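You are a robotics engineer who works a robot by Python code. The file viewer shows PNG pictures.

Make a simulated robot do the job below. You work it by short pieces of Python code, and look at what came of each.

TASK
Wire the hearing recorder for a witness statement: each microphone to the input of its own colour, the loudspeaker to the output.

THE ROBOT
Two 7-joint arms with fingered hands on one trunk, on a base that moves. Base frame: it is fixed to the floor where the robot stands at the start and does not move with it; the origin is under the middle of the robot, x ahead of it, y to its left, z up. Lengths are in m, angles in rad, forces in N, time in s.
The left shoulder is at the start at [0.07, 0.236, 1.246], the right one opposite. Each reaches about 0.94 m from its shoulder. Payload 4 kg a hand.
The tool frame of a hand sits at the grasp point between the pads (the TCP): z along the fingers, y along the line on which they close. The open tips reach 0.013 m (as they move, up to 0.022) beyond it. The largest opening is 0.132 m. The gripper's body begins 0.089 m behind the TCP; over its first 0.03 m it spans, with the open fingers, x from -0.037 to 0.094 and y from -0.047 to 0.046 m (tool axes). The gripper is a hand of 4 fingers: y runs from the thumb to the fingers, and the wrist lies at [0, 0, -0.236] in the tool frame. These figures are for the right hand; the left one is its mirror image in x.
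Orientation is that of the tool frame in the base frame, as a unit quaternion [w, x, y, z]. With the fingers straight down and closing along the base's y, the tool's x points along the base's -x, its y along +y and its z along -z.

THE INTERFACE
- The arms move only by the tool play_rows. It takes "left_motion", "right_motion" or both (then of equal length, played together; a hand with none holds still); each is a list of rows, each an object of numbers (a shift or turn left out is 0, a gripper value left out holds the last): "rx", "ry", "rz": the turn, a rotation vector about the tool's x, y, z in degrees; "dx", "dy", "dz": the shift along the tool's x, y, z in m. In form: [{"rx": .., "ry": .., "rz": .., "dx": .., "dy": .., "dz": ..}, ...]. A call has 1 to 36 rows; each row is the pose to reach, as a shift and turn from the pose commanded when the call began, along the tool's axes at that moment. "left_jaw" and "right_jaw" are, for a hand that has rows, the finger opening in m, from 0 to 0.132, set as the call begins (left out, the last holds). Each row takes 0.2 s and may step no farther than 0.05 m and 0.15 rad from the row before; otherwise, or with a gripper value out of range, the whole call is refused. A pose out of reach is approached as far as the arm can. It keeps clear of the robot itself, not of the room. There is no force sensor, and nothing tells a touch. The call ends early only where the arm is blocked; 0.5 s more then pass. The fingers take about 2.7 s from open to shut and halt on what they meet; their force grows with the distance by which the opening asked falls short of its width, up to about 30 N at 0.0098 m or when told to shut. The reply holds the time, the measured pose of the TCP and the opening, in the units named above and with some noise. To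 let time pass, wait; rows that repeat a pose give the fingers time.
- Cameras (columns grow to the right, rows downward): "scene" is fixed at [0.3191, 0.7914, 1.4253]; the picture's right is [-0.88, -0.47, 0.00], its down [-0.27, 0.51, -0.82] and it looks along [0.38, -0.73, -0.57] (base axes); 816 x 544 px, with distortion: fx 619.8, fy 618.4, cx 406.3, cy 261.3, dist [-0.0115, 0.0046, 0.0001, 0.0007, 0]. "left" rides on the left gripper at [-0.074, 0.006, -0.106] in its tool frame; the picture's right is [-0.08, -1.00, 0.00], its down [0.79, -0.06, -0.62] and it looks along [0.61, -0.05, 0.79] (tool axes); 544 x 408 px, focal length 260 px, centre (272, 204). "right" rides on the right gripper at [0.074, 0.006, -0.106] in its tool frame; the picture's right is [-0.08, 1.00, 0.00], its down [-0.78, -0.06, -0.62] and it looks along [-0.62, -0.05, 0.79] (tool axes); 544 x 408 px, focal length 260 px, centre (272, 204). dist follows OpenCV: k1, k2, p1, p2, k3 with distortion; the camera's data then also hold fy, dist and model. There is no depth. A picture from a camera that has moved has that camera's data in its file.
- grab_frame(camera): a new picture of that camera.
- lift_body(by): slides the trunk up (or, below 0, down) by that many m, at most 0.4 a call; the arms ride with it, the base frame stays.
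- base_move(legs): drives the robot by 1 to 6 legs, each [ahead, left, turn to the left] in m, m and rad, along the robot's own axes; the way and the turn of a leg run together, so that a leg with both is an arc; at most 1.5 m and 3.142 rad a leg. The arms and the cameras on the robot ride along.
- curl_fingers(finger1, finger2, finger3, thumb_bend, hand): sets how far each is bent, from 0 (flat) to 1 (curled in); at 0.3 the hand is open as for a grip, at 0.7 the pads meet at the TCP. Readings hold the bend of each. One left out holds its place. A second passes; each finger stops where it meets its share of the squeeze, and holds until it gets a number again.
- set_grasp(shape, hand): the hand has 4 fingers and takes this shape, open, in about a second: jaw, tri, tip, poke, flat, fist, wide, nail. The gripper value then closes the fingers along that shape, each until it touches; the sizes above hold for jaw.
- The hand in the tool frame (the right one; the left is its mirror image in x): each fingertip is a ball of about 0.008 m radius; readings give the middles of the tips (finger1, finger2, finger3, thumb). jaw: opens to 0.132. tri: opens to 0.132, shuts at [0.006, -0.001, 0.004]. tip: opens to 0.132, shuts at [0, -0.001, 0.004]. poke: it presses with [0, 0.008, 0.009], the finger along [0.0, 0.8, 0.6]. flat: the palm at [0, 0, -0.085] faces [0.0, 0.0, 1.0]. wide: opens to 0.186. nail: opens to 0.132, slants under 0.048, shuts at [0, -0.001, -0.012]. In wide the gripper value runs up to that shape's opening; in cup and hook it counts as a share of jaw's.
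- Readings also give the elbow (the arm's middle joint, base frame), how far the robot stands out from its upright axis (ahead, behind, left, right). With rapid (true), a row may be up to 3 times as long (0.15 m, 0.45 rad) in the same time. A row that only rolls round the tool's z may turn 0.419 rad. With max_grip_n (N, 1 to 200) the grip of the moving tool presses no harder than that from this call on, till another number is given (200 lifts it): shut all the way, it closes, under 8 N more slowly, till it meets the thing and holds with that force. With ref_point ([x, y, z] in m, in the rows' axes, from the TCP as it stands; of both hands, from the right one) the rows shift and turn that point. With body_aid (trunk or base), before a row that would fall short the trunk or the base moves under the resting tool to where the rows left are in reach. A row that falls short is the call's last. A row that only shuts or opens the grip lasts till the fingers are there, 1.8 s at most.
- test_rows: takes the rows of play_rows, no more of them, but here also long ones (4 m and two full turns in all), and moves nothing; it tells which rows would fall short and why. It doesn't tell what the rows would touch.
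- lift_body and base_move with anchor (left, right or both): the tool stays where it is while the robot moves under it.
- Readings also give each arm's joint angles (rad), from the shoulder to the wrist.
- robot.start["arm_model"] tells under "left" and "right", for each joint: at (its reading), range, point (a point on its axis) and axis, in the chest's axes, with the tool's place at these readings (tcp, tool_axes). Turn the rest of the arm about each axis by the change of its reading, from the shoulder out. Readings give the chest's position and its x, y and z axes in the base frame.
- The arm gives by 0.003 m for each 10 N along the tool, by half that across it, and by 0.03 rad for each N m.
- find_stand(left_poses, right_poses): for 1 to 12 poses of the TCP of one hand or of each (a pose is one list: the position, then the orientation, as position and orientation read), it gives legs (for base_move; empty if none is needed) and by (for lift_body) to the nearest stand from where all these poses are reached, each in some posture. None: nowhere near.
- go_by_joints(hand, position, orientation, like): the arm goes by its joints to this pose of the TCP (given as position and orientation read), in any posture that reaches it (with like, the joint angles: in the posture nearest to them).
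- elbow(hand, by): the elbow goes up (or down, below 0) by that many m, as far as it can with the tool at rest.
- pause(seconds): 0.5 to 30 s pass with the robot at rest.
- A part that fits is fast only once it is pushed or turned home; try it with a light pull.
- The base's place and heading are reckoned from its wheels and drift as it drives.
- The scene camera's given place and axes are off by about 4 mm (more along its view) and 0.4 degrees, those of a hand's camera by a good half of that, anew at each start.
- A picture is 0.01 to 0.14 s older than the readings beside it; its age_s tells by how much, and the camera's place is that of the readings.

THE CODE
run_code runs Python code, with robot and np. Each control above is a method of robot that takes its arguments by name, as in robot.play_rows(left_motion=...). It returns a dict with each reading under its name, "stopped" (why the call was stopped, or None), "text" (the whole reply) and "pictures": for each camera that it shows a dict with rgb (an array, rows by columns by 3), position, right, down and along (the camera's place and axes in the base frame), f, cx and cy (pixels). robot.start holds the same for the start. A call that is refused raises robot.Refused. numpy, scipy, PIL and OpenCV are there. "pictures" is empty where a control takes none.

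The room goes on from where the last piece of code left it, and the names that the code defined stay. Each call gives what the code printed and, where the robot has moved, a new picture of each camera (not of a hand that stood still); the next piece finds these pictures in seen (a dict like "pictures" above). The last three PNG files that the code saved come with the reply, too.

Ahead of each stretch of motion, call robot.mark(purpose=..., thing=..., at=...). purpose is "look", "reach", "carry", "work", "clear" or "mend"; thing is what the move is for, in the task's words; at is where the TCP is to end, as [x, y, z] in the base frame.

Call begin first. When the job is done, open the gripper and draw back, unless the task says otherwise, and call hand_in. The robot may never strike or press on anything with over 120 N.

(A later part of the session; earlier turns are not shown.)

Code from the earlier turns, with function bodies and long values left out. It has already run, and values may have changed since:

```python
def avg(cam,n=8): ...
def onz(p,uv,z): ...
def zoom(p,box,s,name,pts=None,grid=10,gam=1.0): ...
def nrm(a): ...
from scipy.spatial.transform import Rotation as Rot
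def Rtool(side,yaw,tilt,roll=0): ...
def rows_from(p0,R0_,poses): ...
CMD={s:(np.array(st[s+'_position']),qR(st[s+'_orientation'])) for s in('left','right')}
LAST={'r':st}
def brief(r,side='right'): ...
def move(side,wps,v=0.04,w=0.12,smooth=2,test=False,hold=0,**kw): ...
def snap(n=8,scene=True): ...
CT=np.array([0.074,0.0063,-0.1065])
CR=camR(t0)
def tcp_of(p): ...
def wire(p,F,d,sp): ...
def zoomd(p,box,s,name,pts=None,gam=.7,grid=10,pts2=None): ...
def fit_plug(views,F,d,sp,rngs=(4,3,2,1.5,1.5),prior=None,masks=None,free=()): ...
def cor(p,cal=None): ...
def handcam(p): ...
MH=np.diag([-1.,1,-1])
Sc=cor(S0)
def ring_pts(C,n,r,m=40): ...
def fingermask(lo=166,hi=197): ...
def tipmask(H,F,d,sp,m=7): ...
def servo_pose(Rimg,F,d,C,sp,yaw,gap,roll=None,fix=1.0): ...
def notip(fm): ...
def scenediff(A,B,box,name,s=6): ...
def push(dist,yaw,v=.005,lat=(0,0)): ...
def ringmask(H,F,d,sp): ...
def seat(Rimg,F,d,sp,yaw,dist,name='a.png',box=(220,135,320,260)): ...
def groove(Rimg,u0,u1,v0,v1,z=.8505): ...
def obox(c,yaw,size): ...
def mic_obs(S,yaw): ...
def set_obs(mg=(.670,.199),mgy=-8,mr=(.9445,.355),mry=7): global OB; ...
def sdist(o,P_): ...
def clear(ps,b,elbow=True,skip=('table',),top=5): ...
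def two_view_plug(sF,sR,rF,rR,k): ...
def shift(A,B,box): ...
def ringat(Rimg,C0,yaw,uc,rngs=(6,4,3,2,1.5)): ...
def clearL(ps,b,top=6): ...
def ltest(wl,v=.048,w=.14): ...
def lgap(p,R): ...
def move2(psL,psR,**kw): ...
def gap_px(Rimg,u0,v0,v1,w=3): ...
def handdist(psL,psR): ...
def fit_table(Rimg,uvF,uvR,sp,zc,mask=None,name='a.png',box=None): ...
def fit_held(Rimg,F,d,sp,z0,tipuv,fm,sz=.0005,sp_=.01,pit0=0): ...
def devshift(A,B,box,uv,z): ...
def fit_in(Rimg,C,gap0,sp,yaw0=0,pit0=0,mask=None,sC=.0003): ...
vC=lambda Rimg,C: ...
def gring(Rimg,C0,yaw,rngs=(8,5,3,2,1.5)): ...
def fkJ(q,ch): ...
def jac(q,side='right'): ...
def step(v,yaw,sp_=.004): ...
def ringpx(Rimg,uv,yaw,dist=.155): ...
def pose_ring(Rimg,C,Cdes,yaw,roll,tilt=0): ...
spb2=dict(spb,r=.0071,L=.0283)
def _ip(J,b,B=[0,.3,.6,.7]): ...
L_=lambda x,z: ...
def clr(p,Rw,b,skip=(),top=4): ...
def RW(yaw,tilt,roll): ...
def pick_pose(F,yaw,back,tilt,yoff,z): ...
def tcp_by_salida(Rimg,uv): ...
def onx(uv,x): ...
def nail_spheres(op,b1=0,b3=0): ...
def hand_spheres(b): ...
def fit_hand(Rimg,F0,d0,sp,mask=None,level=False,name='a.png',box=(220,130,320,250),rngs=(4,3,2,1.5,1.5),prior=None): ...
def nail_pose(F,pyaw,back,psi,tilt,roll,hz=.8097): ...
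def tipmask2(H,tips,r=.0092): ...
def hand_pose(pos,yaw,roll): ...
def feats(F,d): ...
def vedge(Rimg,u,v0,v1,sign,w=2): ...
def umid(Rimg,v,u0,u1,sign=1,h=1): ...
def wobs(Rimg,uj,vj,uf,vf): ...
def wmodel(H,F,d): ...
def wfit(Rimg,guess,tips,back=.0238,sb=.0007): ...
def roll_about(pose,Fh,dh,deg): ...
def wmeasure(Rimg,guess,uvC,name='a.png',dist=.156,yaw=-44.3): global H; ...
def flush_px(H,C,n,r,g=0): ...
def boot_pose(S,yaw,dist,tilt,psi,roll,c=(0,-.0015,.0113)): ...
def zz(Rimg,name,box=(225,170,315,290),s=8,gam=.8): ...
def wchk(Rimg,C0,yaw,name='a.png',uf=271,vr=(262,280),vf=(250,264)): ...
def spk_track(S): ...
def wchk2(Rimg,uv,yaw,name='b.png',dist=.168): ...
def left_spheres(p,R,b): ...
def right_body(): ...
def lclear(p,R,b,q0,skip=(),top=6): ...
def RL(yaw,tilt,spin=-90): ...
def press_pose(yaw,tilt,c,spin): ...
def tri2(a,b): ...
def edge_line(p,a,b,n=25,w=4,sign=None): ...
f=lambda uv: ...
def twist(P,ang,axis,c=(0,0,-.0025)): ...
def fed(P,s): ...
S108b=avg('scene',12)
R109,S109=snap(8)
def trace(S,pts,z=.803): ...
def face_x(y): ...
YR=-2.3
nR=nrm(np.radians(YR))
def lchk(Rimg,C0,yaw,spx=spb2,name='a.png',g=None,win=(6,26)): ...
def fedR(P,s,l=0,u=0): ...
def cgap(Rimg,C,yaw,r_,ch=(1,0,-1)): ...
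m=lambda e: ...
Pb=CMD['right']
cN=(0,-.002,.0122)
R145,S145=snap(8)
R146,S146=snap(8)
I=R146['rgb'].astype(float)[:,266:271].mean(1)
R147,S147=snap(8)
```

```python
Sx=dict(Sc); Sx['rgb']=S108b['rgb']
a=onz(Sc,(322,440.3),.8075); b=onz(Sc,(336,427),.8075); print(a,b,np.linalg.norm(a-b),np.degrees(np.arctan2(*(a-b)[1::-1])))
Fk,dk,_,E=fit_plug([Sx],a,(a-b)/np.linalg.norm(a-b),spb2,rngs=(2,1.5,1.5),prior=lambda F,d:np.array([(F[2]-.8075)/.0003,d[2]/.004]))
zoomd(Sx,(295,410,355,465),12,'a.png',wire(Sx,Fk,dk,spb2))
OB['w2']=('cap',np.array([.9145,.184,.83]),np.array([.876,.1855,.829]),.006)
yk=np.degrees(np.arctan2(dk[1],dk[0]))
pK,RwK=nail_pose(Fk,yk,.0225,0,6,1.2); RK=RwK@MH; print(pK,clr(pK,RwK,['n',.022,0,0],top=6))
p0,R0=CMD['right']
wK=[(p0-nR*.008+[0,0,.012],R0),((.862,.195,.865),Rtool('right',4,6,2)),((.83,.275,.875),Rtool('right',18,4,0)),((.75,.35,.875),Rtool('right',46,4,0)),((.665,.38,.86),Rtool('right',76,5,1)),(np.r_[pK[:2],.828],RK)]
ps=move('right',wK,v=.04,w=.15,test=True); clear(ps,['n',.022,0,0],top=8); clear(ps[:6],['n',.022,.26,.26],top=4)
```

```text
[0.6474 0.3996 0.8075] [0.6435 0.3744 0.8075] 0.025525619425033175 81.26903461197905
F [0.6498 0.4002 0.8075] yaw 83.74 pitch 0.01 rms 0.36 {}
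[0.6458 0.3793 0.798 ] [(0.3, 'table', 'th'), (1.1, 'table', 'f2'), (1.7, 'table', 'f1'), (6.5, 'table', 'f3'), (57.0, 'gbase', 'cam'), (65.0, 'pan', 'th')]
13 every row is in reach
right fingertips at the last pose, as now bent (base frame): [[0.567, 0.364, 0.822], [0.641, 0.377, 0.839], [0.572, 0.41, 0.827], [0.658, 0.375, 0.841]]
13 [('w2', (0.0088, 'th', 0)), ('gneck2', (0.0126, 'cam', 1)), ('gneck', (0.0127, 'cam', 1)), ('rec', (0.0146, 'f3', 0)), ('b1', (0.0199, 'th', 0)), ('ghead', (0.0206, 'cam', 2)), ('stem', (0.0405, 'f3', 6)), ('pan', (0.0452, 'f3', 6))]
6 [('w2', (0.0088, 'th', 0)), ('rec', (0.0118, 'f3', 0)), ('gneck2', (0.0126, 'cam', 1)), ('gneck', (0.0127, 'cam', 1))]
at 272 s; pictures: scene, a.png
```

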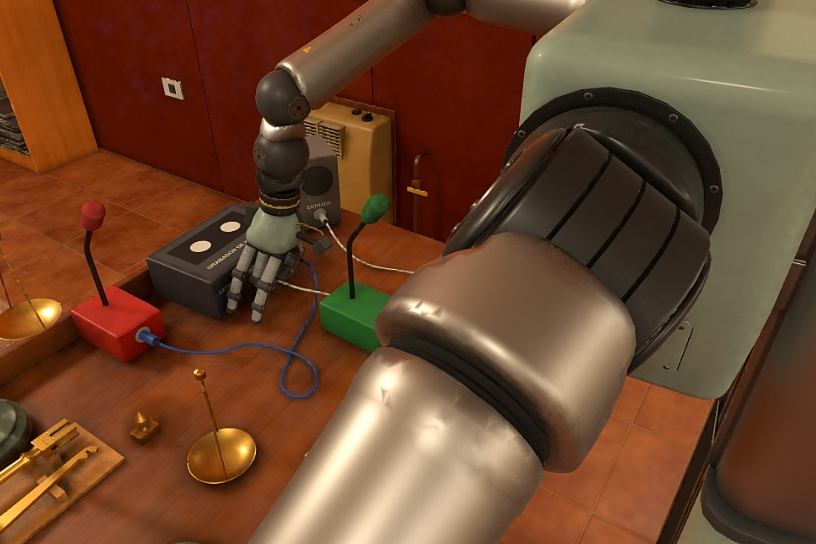

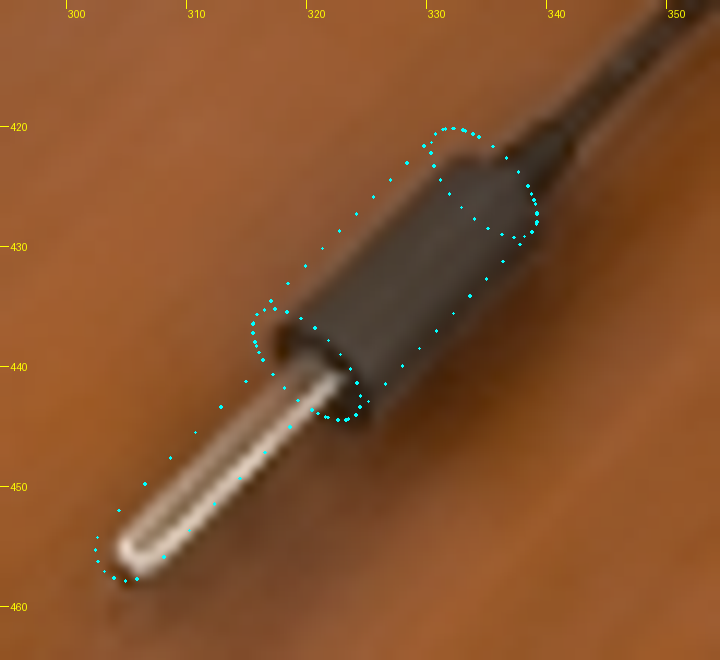

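```python
Fk=np.array([.6482,.401,.8075]); yk=82.3
pK,RwK=nail_pose(Fk,yk,.0225,0,6,1.6); RK=RwK@MH; wK[-1]=(np.r_[pK[:2],.828],RK)
p0,R0=CMD['right']; pr=fedR((p0,R0),-6,-1.3,-.9)
robot.mark(purpose='clear',thing="loudspeaker's plug",at=list(map(float,pr[0])))
r=robot.play_rows(right_motion=rows_from(p0,R0,[pr]),right_jaw=0.022); CMD['right']=pr; LAST['r']=r; brief(r)
R148,S148=snap(8); C9,g9=wchk2(R148,(269.3,256),YR,'b.png',dist=.150)
wK[0]=(pr[0]-nR*.003+[0,0,.014],R0)
if g9<.0015:
    robot.mark(purpose='reach',thing="green microphone's cable, free plug",at=list(map(float,pK)))
    r=move('right',wK,v=.04,w=.15)
    R149,S149=snap(8); zoom(R149,(0,0,544,408),2,'a.png',gam=.7,grid=40)
```

```text
t 273.6 stopped None pos [0.8791, 0.1886, 0.8194] err [ 0.0002 -0.001   0.0006] rot [-0.24 -0.29  0.06] w 0.0226 bend [0.02, 0.69, 0.01, 0.52]
  tips [[0.0234, 0.1003, -0.0102], [0.0, 0.0189, -0.0098], [-0.0231, 0.1028, -0.0126], [-0.0004, -0.0211, -0.0119]] q [1.672, 0.389, -2.073, 1.592, -0.969, -0.005, 1.192] elbow [0.707, -0.0611, 1.2546] chest [0.3057, 0.2804, 1.2342]
ring [ 0.0372 -0.004   0.0076] rms 0.07 n 27
   world [0.9141 0.1823 0.8296] err [-0.0007 -0.0031 -0.0011]
ring bottom 274.1 front 263.55 px 10.55 flush 10.5 gap mm 0.1 C [ 0.0372 -0.004   0.0076]
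axis at x=0 [ 0.     -0.0017  0.0122] 0.037508793124883734
t 277.4 stopped None pos [0.645, 0.3794, 0.8263] err [ 0.0015 -0.0008 -0.0017] rot [-0.18  0.05 -0.25] w 0.0223 bend [0.02, 0.69, 0.01, 0.53]
  tips [[0.0236, 0.1003, -0.0099], [0.0, 0.0189, -0.0098], [-0.0231, 0.1028, -0.0126], [-0.0004, -0.0211, -0.0119]] q [1.747, -0.112, -2.066, 1.899, -0.923, -0.021, 0.541] elbow [0.7132, 0.1095, 1.2835] chest [0.305, 0.28, 1.2384]
at 277 s; pictures: scene, right, b.png, a.png
```

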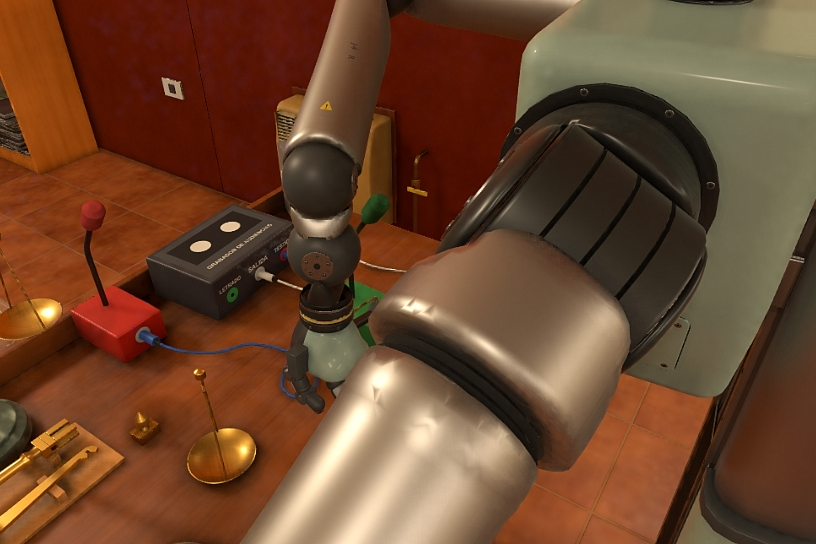

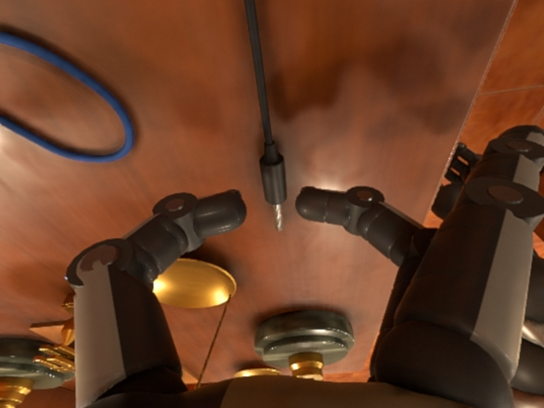

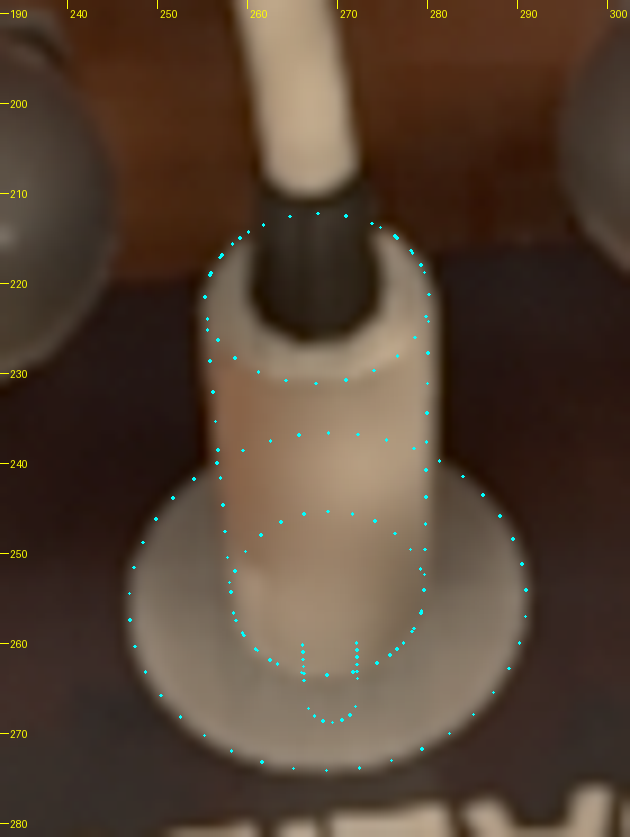

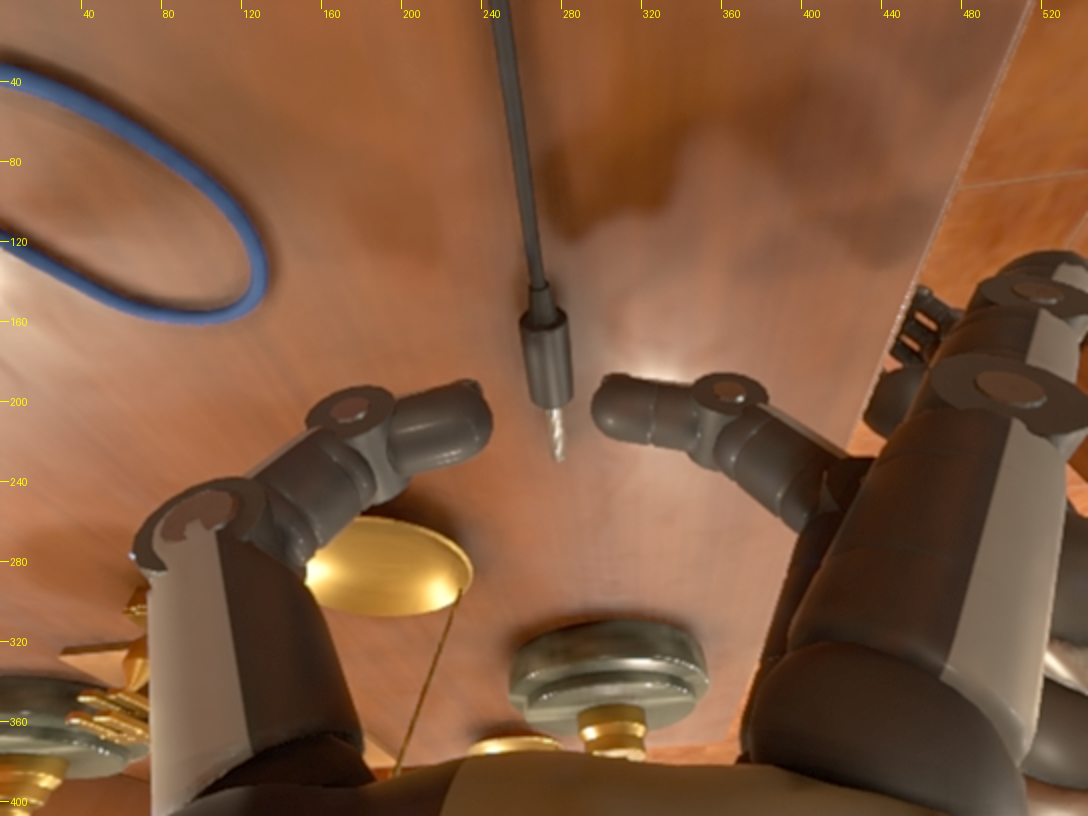

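```python
out=fit_table(R149,(275,199),(271.5,159),spb2,.8065)
print(out)
from PIL import Image
Image.fromarray(np.clip(R149['rgb'],0,255).astype(np.uint8)).resize((1088,816),Image.BICUBIC).save('b.png')
S=avg('scene',6)
Image.fromarray(np.clip(S['rgb'],0,255).astype(np.uint8)).resize((1224,816),Image.BICUBIC).save('c.png')
```

```text
len 0.02921675689609857
F [0.648  0.4061 0.8014] yaw 83.26 pitch 0.0 rms 0.59 {}
(array([0.648 , 0.4061, 0.8014]), array([0.1173, 0.9931, 0.0001]))
at 277 s; pictures: a.png, b.png, c.png
```

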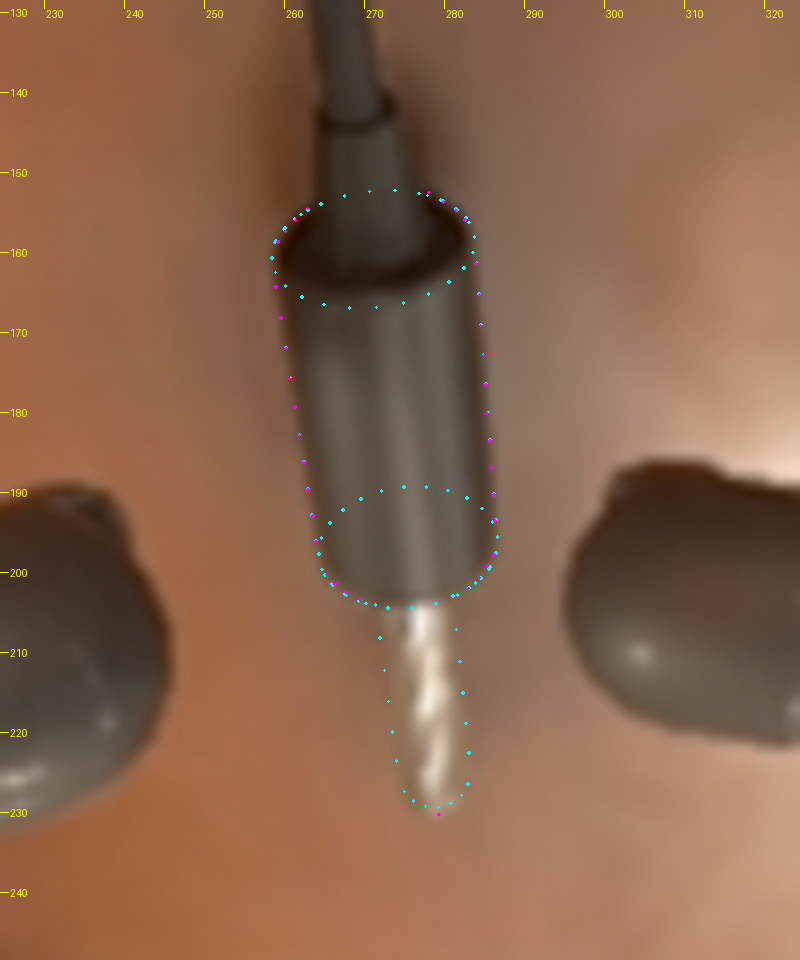

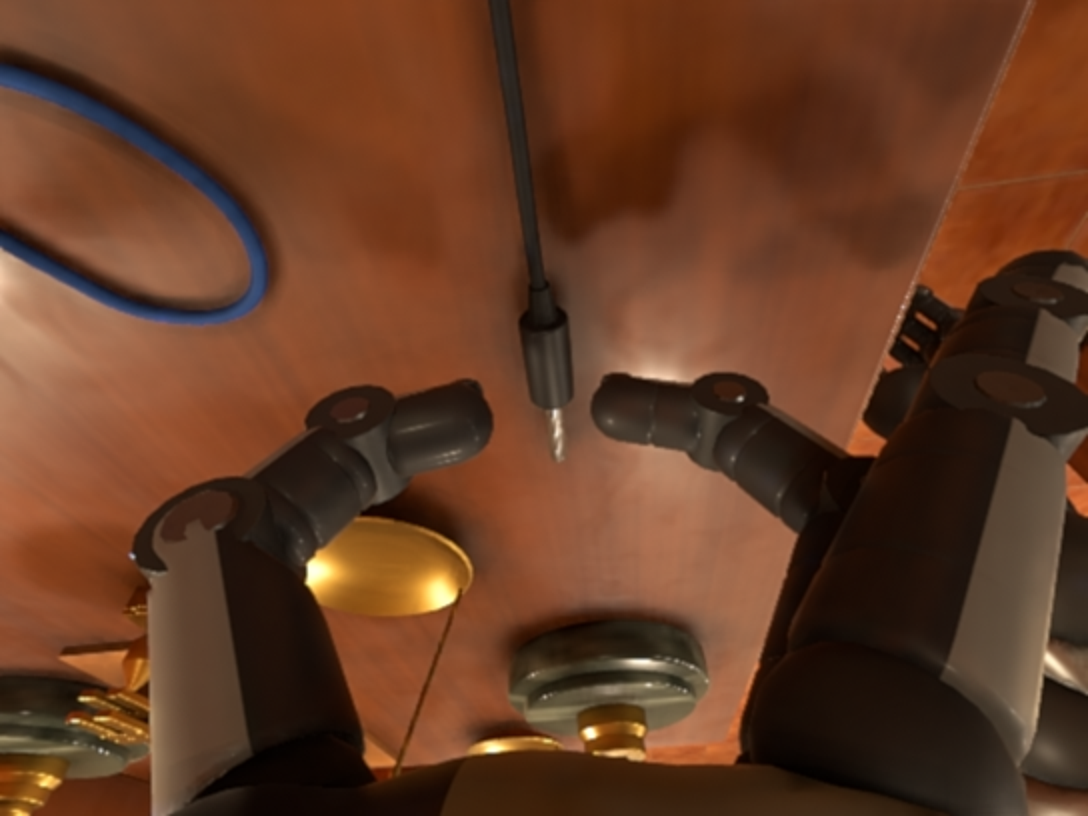

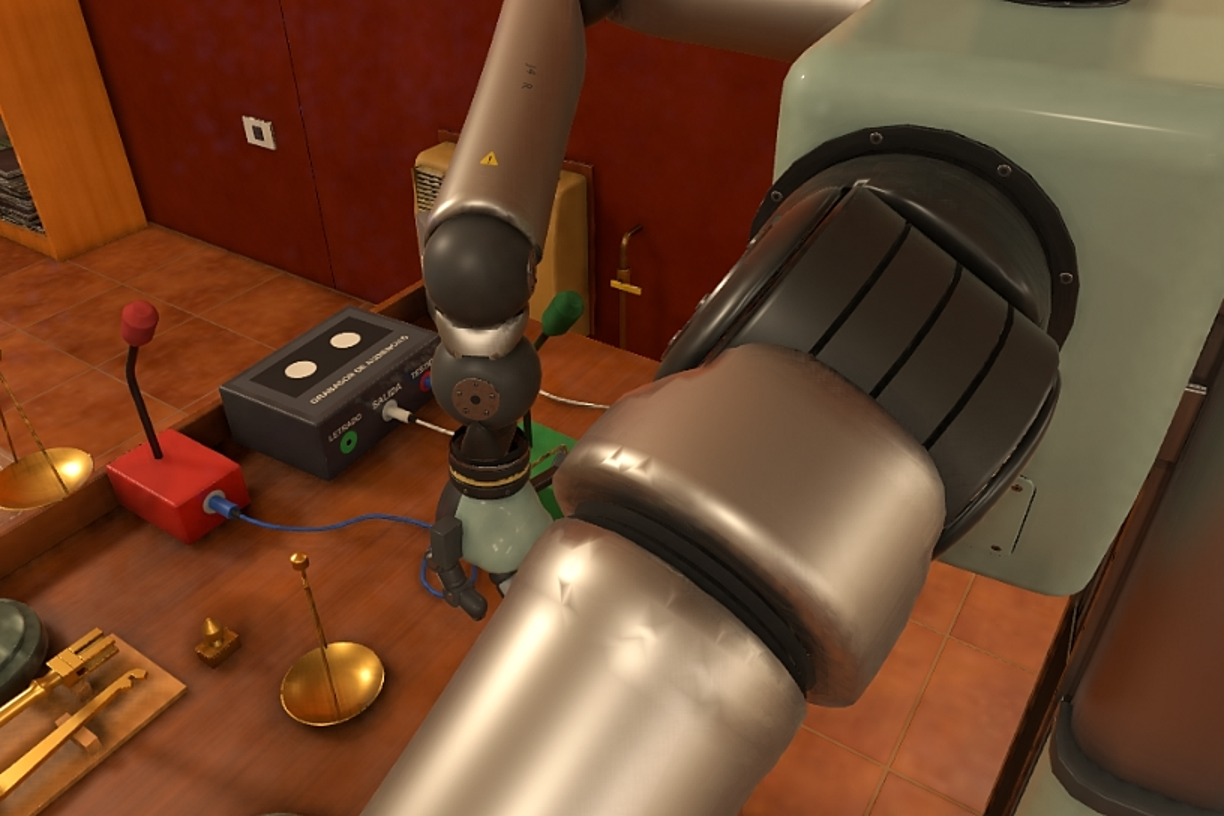

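```python
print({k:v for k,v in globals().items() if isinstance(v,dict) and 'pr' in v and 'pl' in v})
Hc=cor(R149)
for zc in (.805,.8065):
    a=onz(Hc,(275,197),zc); b=onz(Hc,(271,159.5),zc)
    F,d,s2,E=fit_plug([Hc],a,(a-b)/np.linalg.norm(a-b),spb2,rngs=(2,1.5,1.5),prior=lambda F,d:np.array([(F[2]-zc)/.0001,d[2]/.002]),free=('r','L','pl'))
zoomd(Hc,(225,130,325,250),8,'a.png',wire(Hc,F,d,s2),pts2=E[0][0][E[0][2]>0])
print(tcp_of(R149)[0], LAST['r']['right_fingertips'])
print(np.array(LAST['r']['right_position']), LAST['r']['right_width'])
```

```text
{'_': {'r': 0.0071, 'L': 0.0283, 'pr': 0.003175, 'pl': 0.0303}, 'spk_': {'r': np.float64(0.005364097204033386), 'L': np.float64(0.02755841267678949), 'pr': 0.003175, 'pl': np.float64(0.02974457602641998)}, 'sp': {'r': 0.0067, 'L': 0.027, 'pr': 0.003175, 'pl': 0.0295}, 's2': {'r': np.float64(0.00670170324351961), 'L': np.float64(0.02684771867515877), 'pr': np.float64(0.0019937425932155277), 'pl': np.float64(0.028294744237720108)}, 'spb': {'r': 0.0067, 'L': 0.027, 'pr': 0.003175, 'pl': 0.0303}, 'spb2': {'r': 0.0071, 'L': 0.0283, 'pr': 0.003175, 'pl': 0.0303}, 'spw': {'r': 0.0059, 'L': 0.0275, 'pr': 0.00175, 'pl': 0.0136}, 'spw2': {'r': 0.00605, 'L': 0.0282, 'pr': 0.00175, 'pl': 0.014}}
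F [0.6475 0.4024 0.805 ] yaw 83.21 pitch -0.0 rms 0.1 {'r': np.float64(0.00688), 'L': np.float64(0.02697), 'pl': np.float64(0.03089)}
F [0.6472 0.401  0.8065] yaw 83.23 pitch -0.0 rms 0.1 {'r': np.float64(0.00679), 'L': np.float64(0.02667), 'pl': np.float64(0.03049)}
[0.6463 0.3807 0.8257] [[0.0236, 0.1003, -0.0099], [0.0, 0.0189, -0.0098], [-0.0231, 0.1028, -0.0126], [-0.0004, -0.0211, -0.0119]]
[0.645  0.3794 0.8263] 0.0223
at 277 s; pictures: a.png
```

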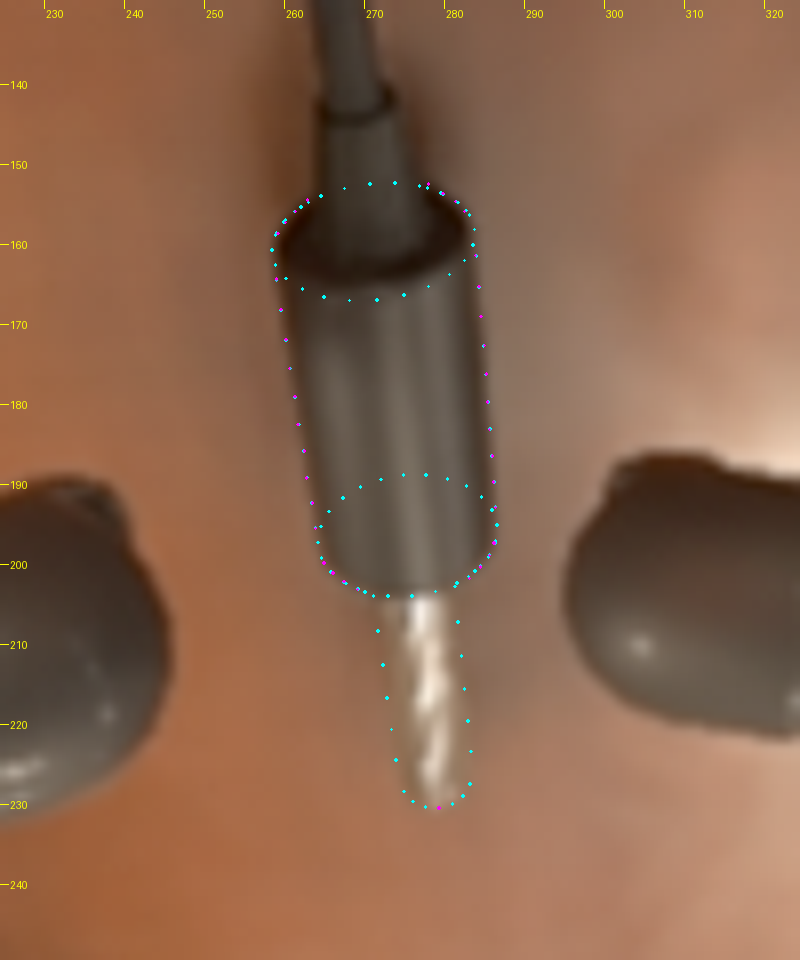

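```python
R150=snap(8,False); t,R=tcp_of(R150); print(t,t-CMD['right'][0], np.degrees(Rot.from_matrix(R@CMD['right'][1].T).as_rotvec()))
Hc=cor(R150); zc=.806
a=onz(Hc,(275,197),zc); b=onz(Hc,(271,159.5),zc)
Fk,dk,spk1,E=fit_plug([Hc],a,(a-b)/np.linalg.norm(a-b),spb2,rngs=(2,1.5,1.5),prior=lambda F,d:np.array([(F[2]-zc)/.0001,d[2]/.002]),free=('r','L','pl'))
pK2,RK2=nail_pose(Fk,83.2,.0215,0,6,1.6); print(pK2,RK2@MH-CMD['right'][1])
print(CT,CR)
```

```text
[0.6463 0.3807 0.8257] [ 0.0028  0.0006 -0.0023] [-0.1078 -0.0039 -0.2158]
F [0.6473 0.4015 0.806 ] yaw 83.25 pitch -0.0 rms 0.1 {'r': np.float64(0.00682), 'L': np.float64(0.0268), 'pl': np.float64(0.0306)}
[0.6431 0.3816 0.798 ] [[ 0.0155 -0.002  -0.0017]
 [-0.002  -0.0156 -0.0002]
 [ 0.     -0.      0.    ]]
[ 0.074   0.0063 -0.1065] [[-0.0773 -0.7843 -0.6156]
 [ 0.997  -0.0613 -0.0471]
 [-0.0008 -0.6174  0.7866]]
at 277 s; pictures: none, as the robot has not moved
```

```python
err=t-CMD['right'][0]
pg=pK2-err; pg[2]=.7990; Rg=RK2@MH
robot.mark(purpose='reach',thing="green microphone's cable plug",at=[float(x) for x in pg])
pm=pg.copy(); pm[2]=.815
r=move('right',[(pm,Rg),(pg,Rg)],v=.008,w=.05,smooth=2)
R151=snap(8,False); t,R=tcp_of(R151); print(t,t-CMD['right'][0])
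Hc=cor(R151); zoomd(Hc,(200,140,340,290),7,'a.png',wire(Hc,Fk,dk,spk1))
```

```text
t 278.6 stopped None pos [0.6428, 0.3792, 0.7988] err [ 0.0025 -0.0018 -0.0002] rot [ 0.07 -0.09 -0.35] w 0.0223 bend [0.02, 0.69, 0.01, 0.53]
  tips [[0.0236, 0.1003, -0.0099], [0.0, 0.0189, -0.0098], [-0.0231, 0.1028, -0.0126], [-0.0004, -0.0211, -0.0119]] q [1.691, -0.131, -2.112, 1.864, -0.899, -0.072, 0.506] elbow [0.7148, 0.1169, 1.2624] chest [0.3051, 0.28, 1.238]
[0.6425 0.3817 0.7974] [ 0.0022  0.0007 -0.0016]
at 279 s; pictures: scene, right, a.png
```

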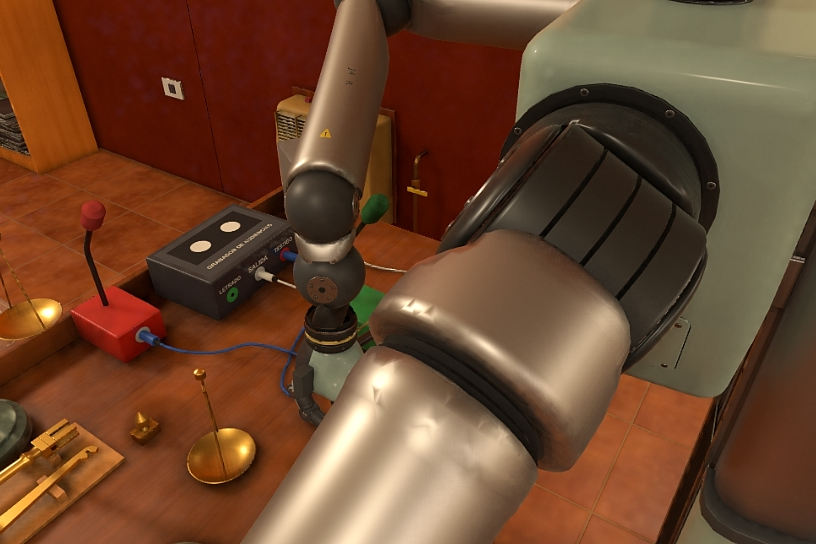

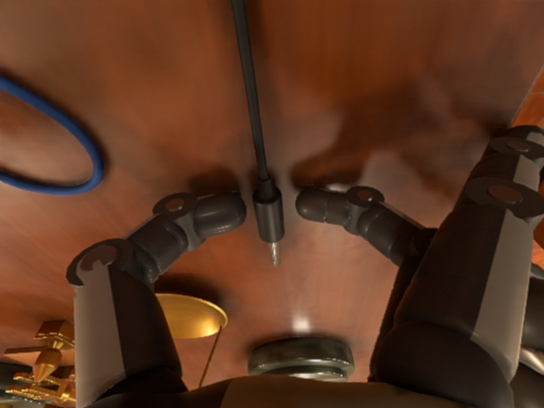

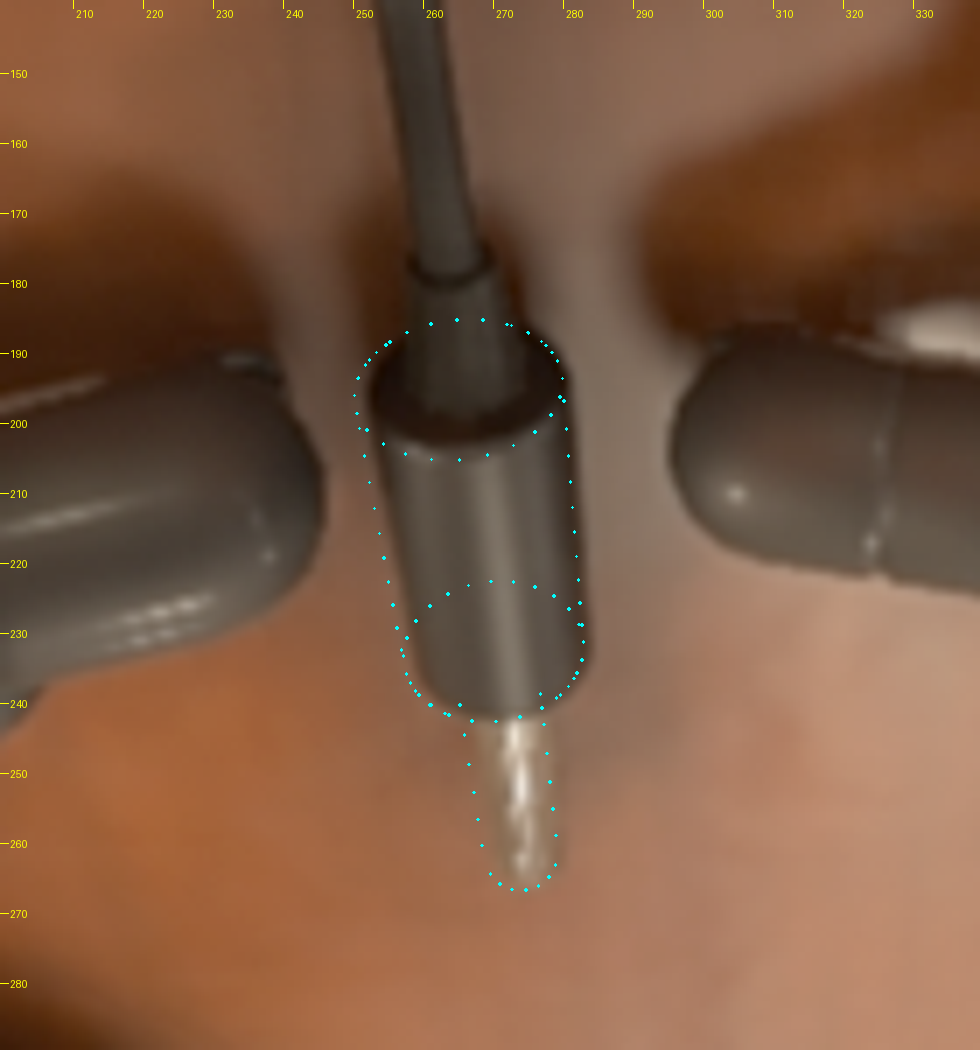

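```python
F,d,s2,E=fit_plug([cor(R150),cor(R151)],Fk,dk,spk1,rngs=(3,2,1.5,1.5),prior=lambda F,d:np.array([d[2]/.004]),free=('r','L','pl'))
t,R=tcp_of(R151); Rw=R@MH; Fh_=Rw.T@(F-t); dh_=Rw.T@d; print(Fh_,dh_, 'axis at x=0',Fh_-dh_*Fh_[0]/dh_[0])
zoomd(cor(R151),(215,160,325,280),8,'a.png',wire(cor(R151),F,d,s2),pts2=E[1][0][E[1][2]>0],gam=.6)
```

```text
F [0.6474 0.4049 0.8029] yaw 83.64 pitch 0.0 rms 0.32 {'r': np.float64(0.00701), 'L': np.float64(0.02787), 'pl': np.float64(0.03059)}
[ 0.0241 -0.0018  0.003 ] [ 0.9943  0.0125 -0.1058] axis at x=0 [ 0.     -0.0021  0.0056]
at 279 s; pictures: a.png
```

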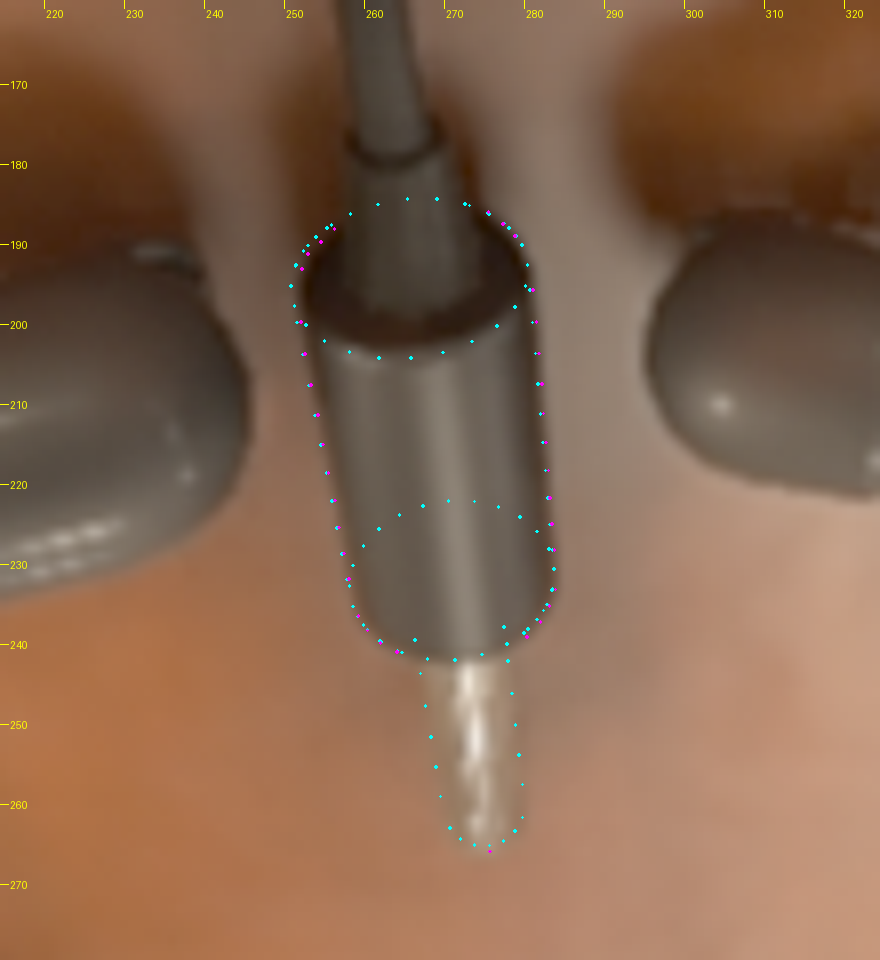

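```python
nk=nrm(np.radians(83.4)); lk=np.array([-nk[1],nk[0],0])
pg=CMD['right'][0]+nk*.003-lk*.0006+[0,0,-.0022]
r=move('right',[(pg,Rg)],v=.003,w=.05,smooth=1)
R152=snap(8,False); t,R=tcp_of(R152); print(t,t-CMD['right'][0])
Rw=R@MH
F2,d2,up=fit_hand(R152,Rw.T@(F-t),Rw.T@d,spb2,level=True,box=(215,160,325,280),rngs=(3,2,1.5,1.5)); print('axis at x=0',F2-d2*F2[0]/d2[0])
```

```text
t 279.5 stopped None pos [0.642, 0.3817, 0.7972] err [ 0.0007 -0.0022  0.0004] rot [ 0.07 -0.1  -0.26] w 0.0226 bend [0.02, 0.69, 0.01, 0.53]
  tips [[0.0236, 0.1003, -0.0099], [-0.0002, 0.0187, -0.0112], [-0.0231, 0.1028, -0.0126], [0.0, -0.0199, -0.0135]] q [1.688, -0.138, -2.11, 1.857, -0.901, -0.07, 0.504] elbow [0.7157, 0.1177, 1.2617] chest [0.3048, 0.2797, 1.2381]
[0.6417 0.3829 0.7964] [ 0.0004 -0.001  -0.0004]
F [ 0.0239 -0.0022  0.003 ] yaw 0.41 pitch -6.09 rms 0.11 {}
axis at x=0 [ 0.     -0.0024  0.0055]
at 279 s; pictures: scene, a.png
```

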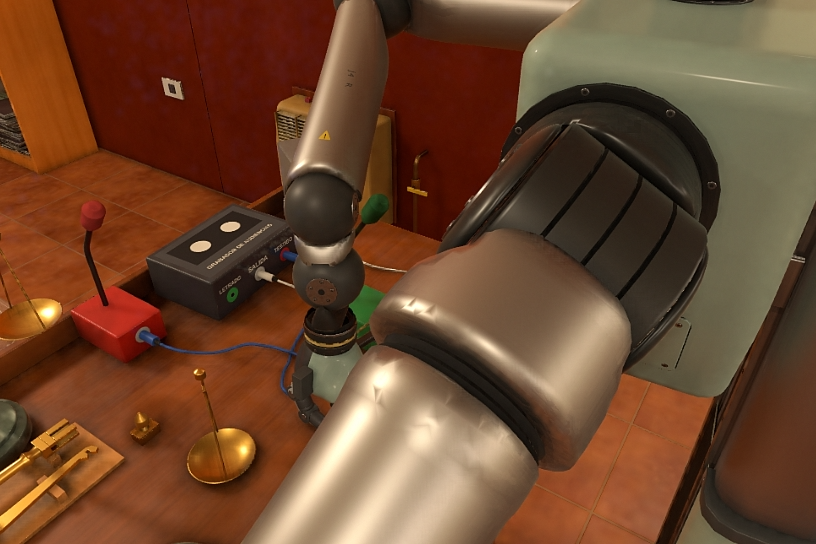

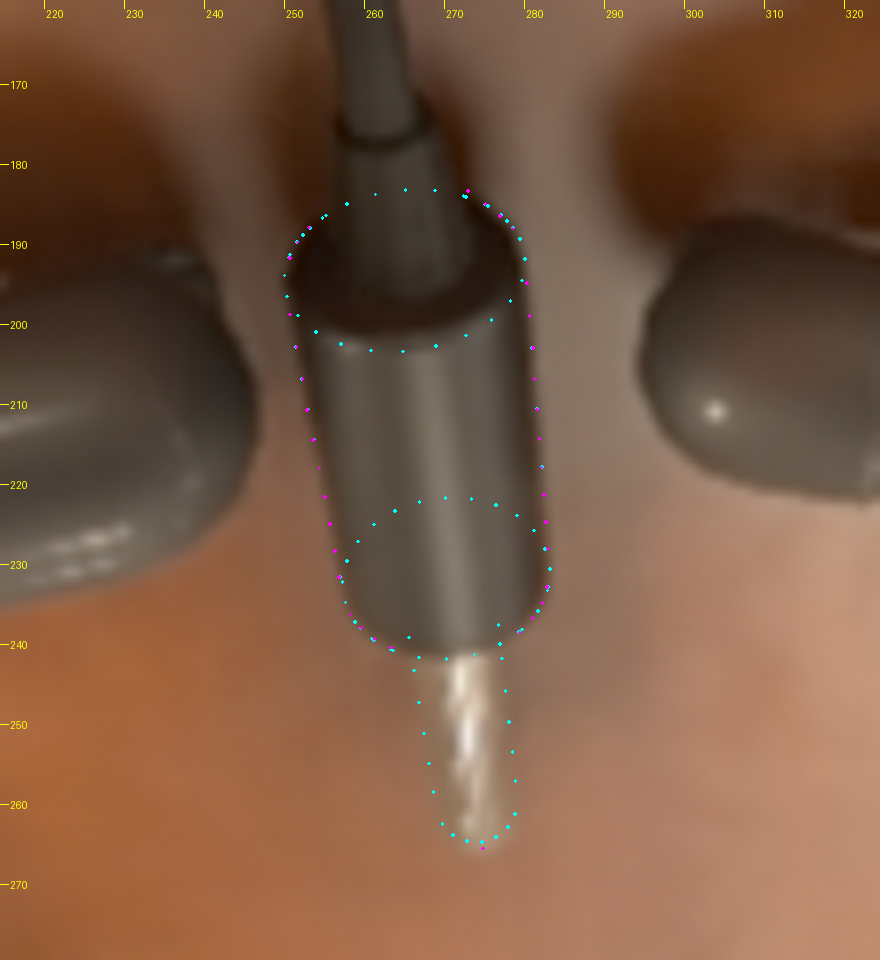

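```python
pg=CMD['right'][0]+nk*.0012+[0,0,.0015]
r=move('right',[(pg,Rg)],v=.003,w=.05,smooth=1)
R153=snap(4,False); t,R=tcp_of(R153); print(t,t-CMD['right'][0])
F2,d2,up=fit_hand(R153,F2,d2,spb2,level=True,box=(215,160,325,280),rngs=(3,2,1.5,1.5)); print('axis at x=0',F2-d2*F2[0]/d2[0])
r=move('right',[(pg,Rg)],v=.003,w=.05,smooth=1,right_jaw=0.0,max_grip_n=5)
R154=snap(8,False); t,R=tcp_of(R154); print(t,t-CMD['right'][0])
zoomd(handcam(R154),(215,160,325,280),8,'b.png',wire(handcam(R154),F2,d2,spb2),gam=.6)
```

```text
t 280.2 stopped None pos [0.6425, 0.3832, 0.7977] err [ 0.0011 -0.0019 -0.0006] rot [ 0.07 -0.09 -0.35] w 0.022 bend [0.02, 0.69, 0.01, 0.53]
  tips [[0.0217, 0.1009, -0.0117], [-0.0002, 0.0187, -0.0112], [-0.0231, 0.1028, -0.0126], [0.0, -0.0199, -0.0135]] q [1.688, -0.143, -2.108, 1.847, -0.902, -0.063, 0.503] elbow [0.7143, 0.1188, 1.2614] chest [0.3048, 0.2798, 1.238]
[0.6432 0.3837 0.7975] [ 0.0018 -0.0014 -0.0008]
F [ 0.0215 -0.0018  0.0032] yaw 0.31 pitch -5.99 rms 0.13 {}
axis at x=0 [ 0.     -0.0019  0.0054]
t 280.9 stopped None pos [0.6438, 0.3845, 0.7977] err [ 0.0024 -0.0006 -0.0006] rot [-0.01 -0.18 -0.19] w 0.012 bend [0.02, 0.72, 0.01, 0.56]
  tips [[0.0232, 0.0997, -0.0104], [-0.0003, 0.0125, -0.0108], [-0.0231, 0.1028, -0.0126], [-0.0001, -0.0157, -0.0137]] q [1.688, -0.143, -2.108, 1.847, -0.902, -0.063, 0.503] elbow [0.7143, 0.1188, 1.2614] chest [0.305, 0.28, 1.238]
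[0.6438 0.3841 0.7976] [ 0.0023 -0.001  -0.0007]
at 281 s; pictures: scene, right, a.png, b.png
```

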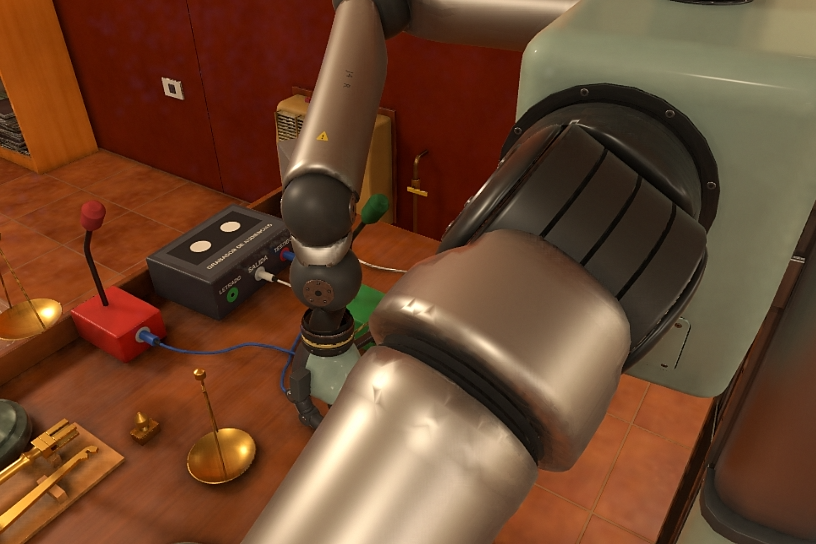

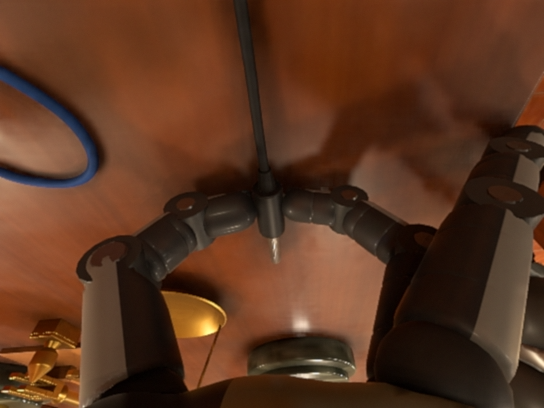

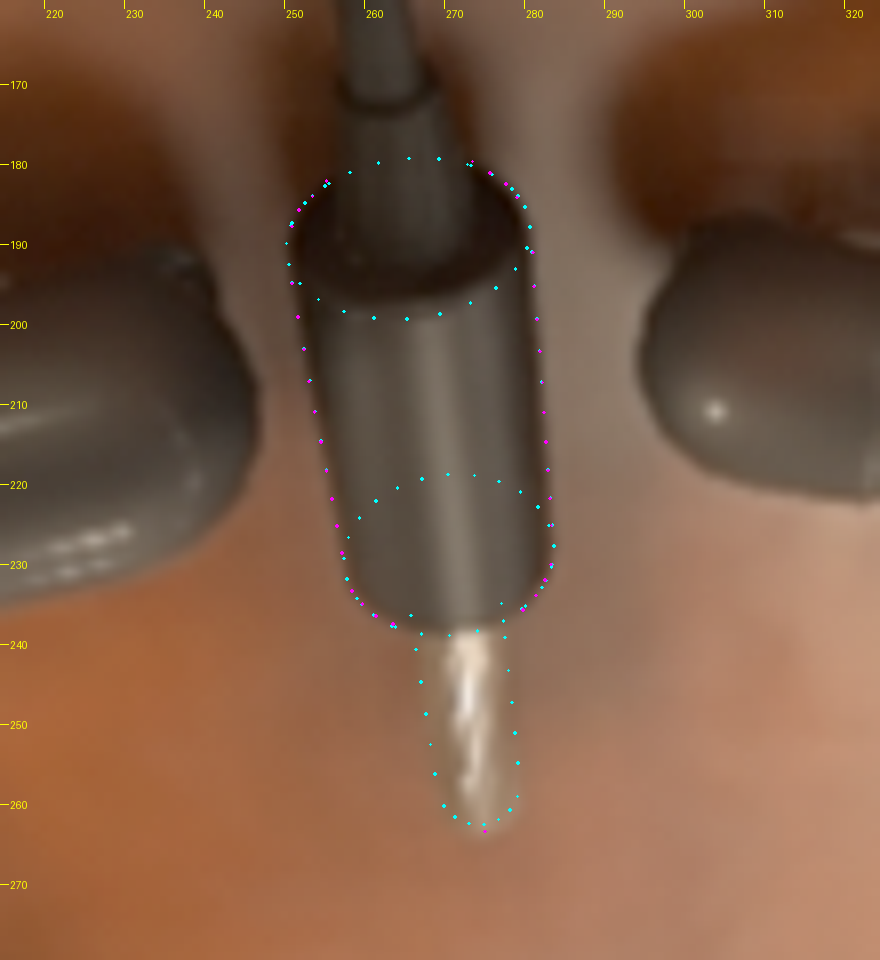

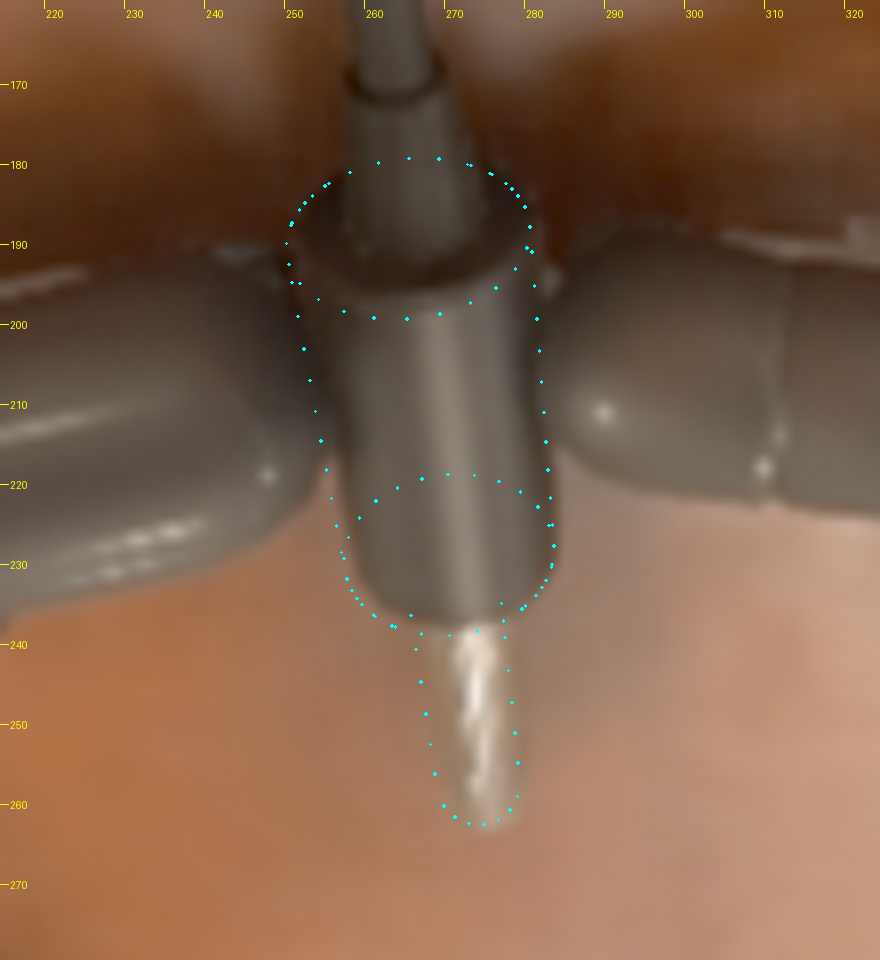

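```python
Sg=np.array([.9165,.248,.830])
robot.mark(purpose='carry',thing="green microphone's cable plug to the green input",at=[0.857,0.250,0.822])
r=move('right',[(CMD['right'][0]+[0,0,.02],Rg)],v=.007,w=.05,smooth=1)
R155=snap(8,False); t,R=tcp_of(R155); print(t,t-CMD['right'][0])
F3,d3,up=fit_hand(R155,F2,d2,spb2,mask=fingermask(186,219),box=(215,160,325,280),rngs=(4,3,2,1.5,1.5)); print('axis at x=0',F3-d3*F3[0]/d3[0])
```

```text
t 282.1 stopped None pos [0.6429, 0.3839, 0.8173] err [ 0.0015 -0.0012 -0.001 ] rot [-0.01 -0.18 -0.19] w 0.0089 bend [0.18, 0.73, 0.13, 0.56]
  tips [[0.0229, 0.087, -0.0009], [0.0002, 0.0118, -0.0103], [-0.0234, 0.0896, -0.0022], [-0.0001, -0.0157, -0.0137]] q [1.724, -0.126, -2.072, 1.883, -0.927, -0.04, 0.525] elbow [0.713, 0.1144, 1.2788] chest [0.3051, 0.28, 1.238]
[0.6442 0.3839 0.8157] [ 0.0027 -0.0012 -0.0026]
F [ 0.0223 -0.0022  0.0023] yaw 0.45 pitch -3.73 rms 0.09 {}
axis at x=0 [ 0.     -0.0024  0.0038]
at 282 s; pictures: scene, right, a.png
```

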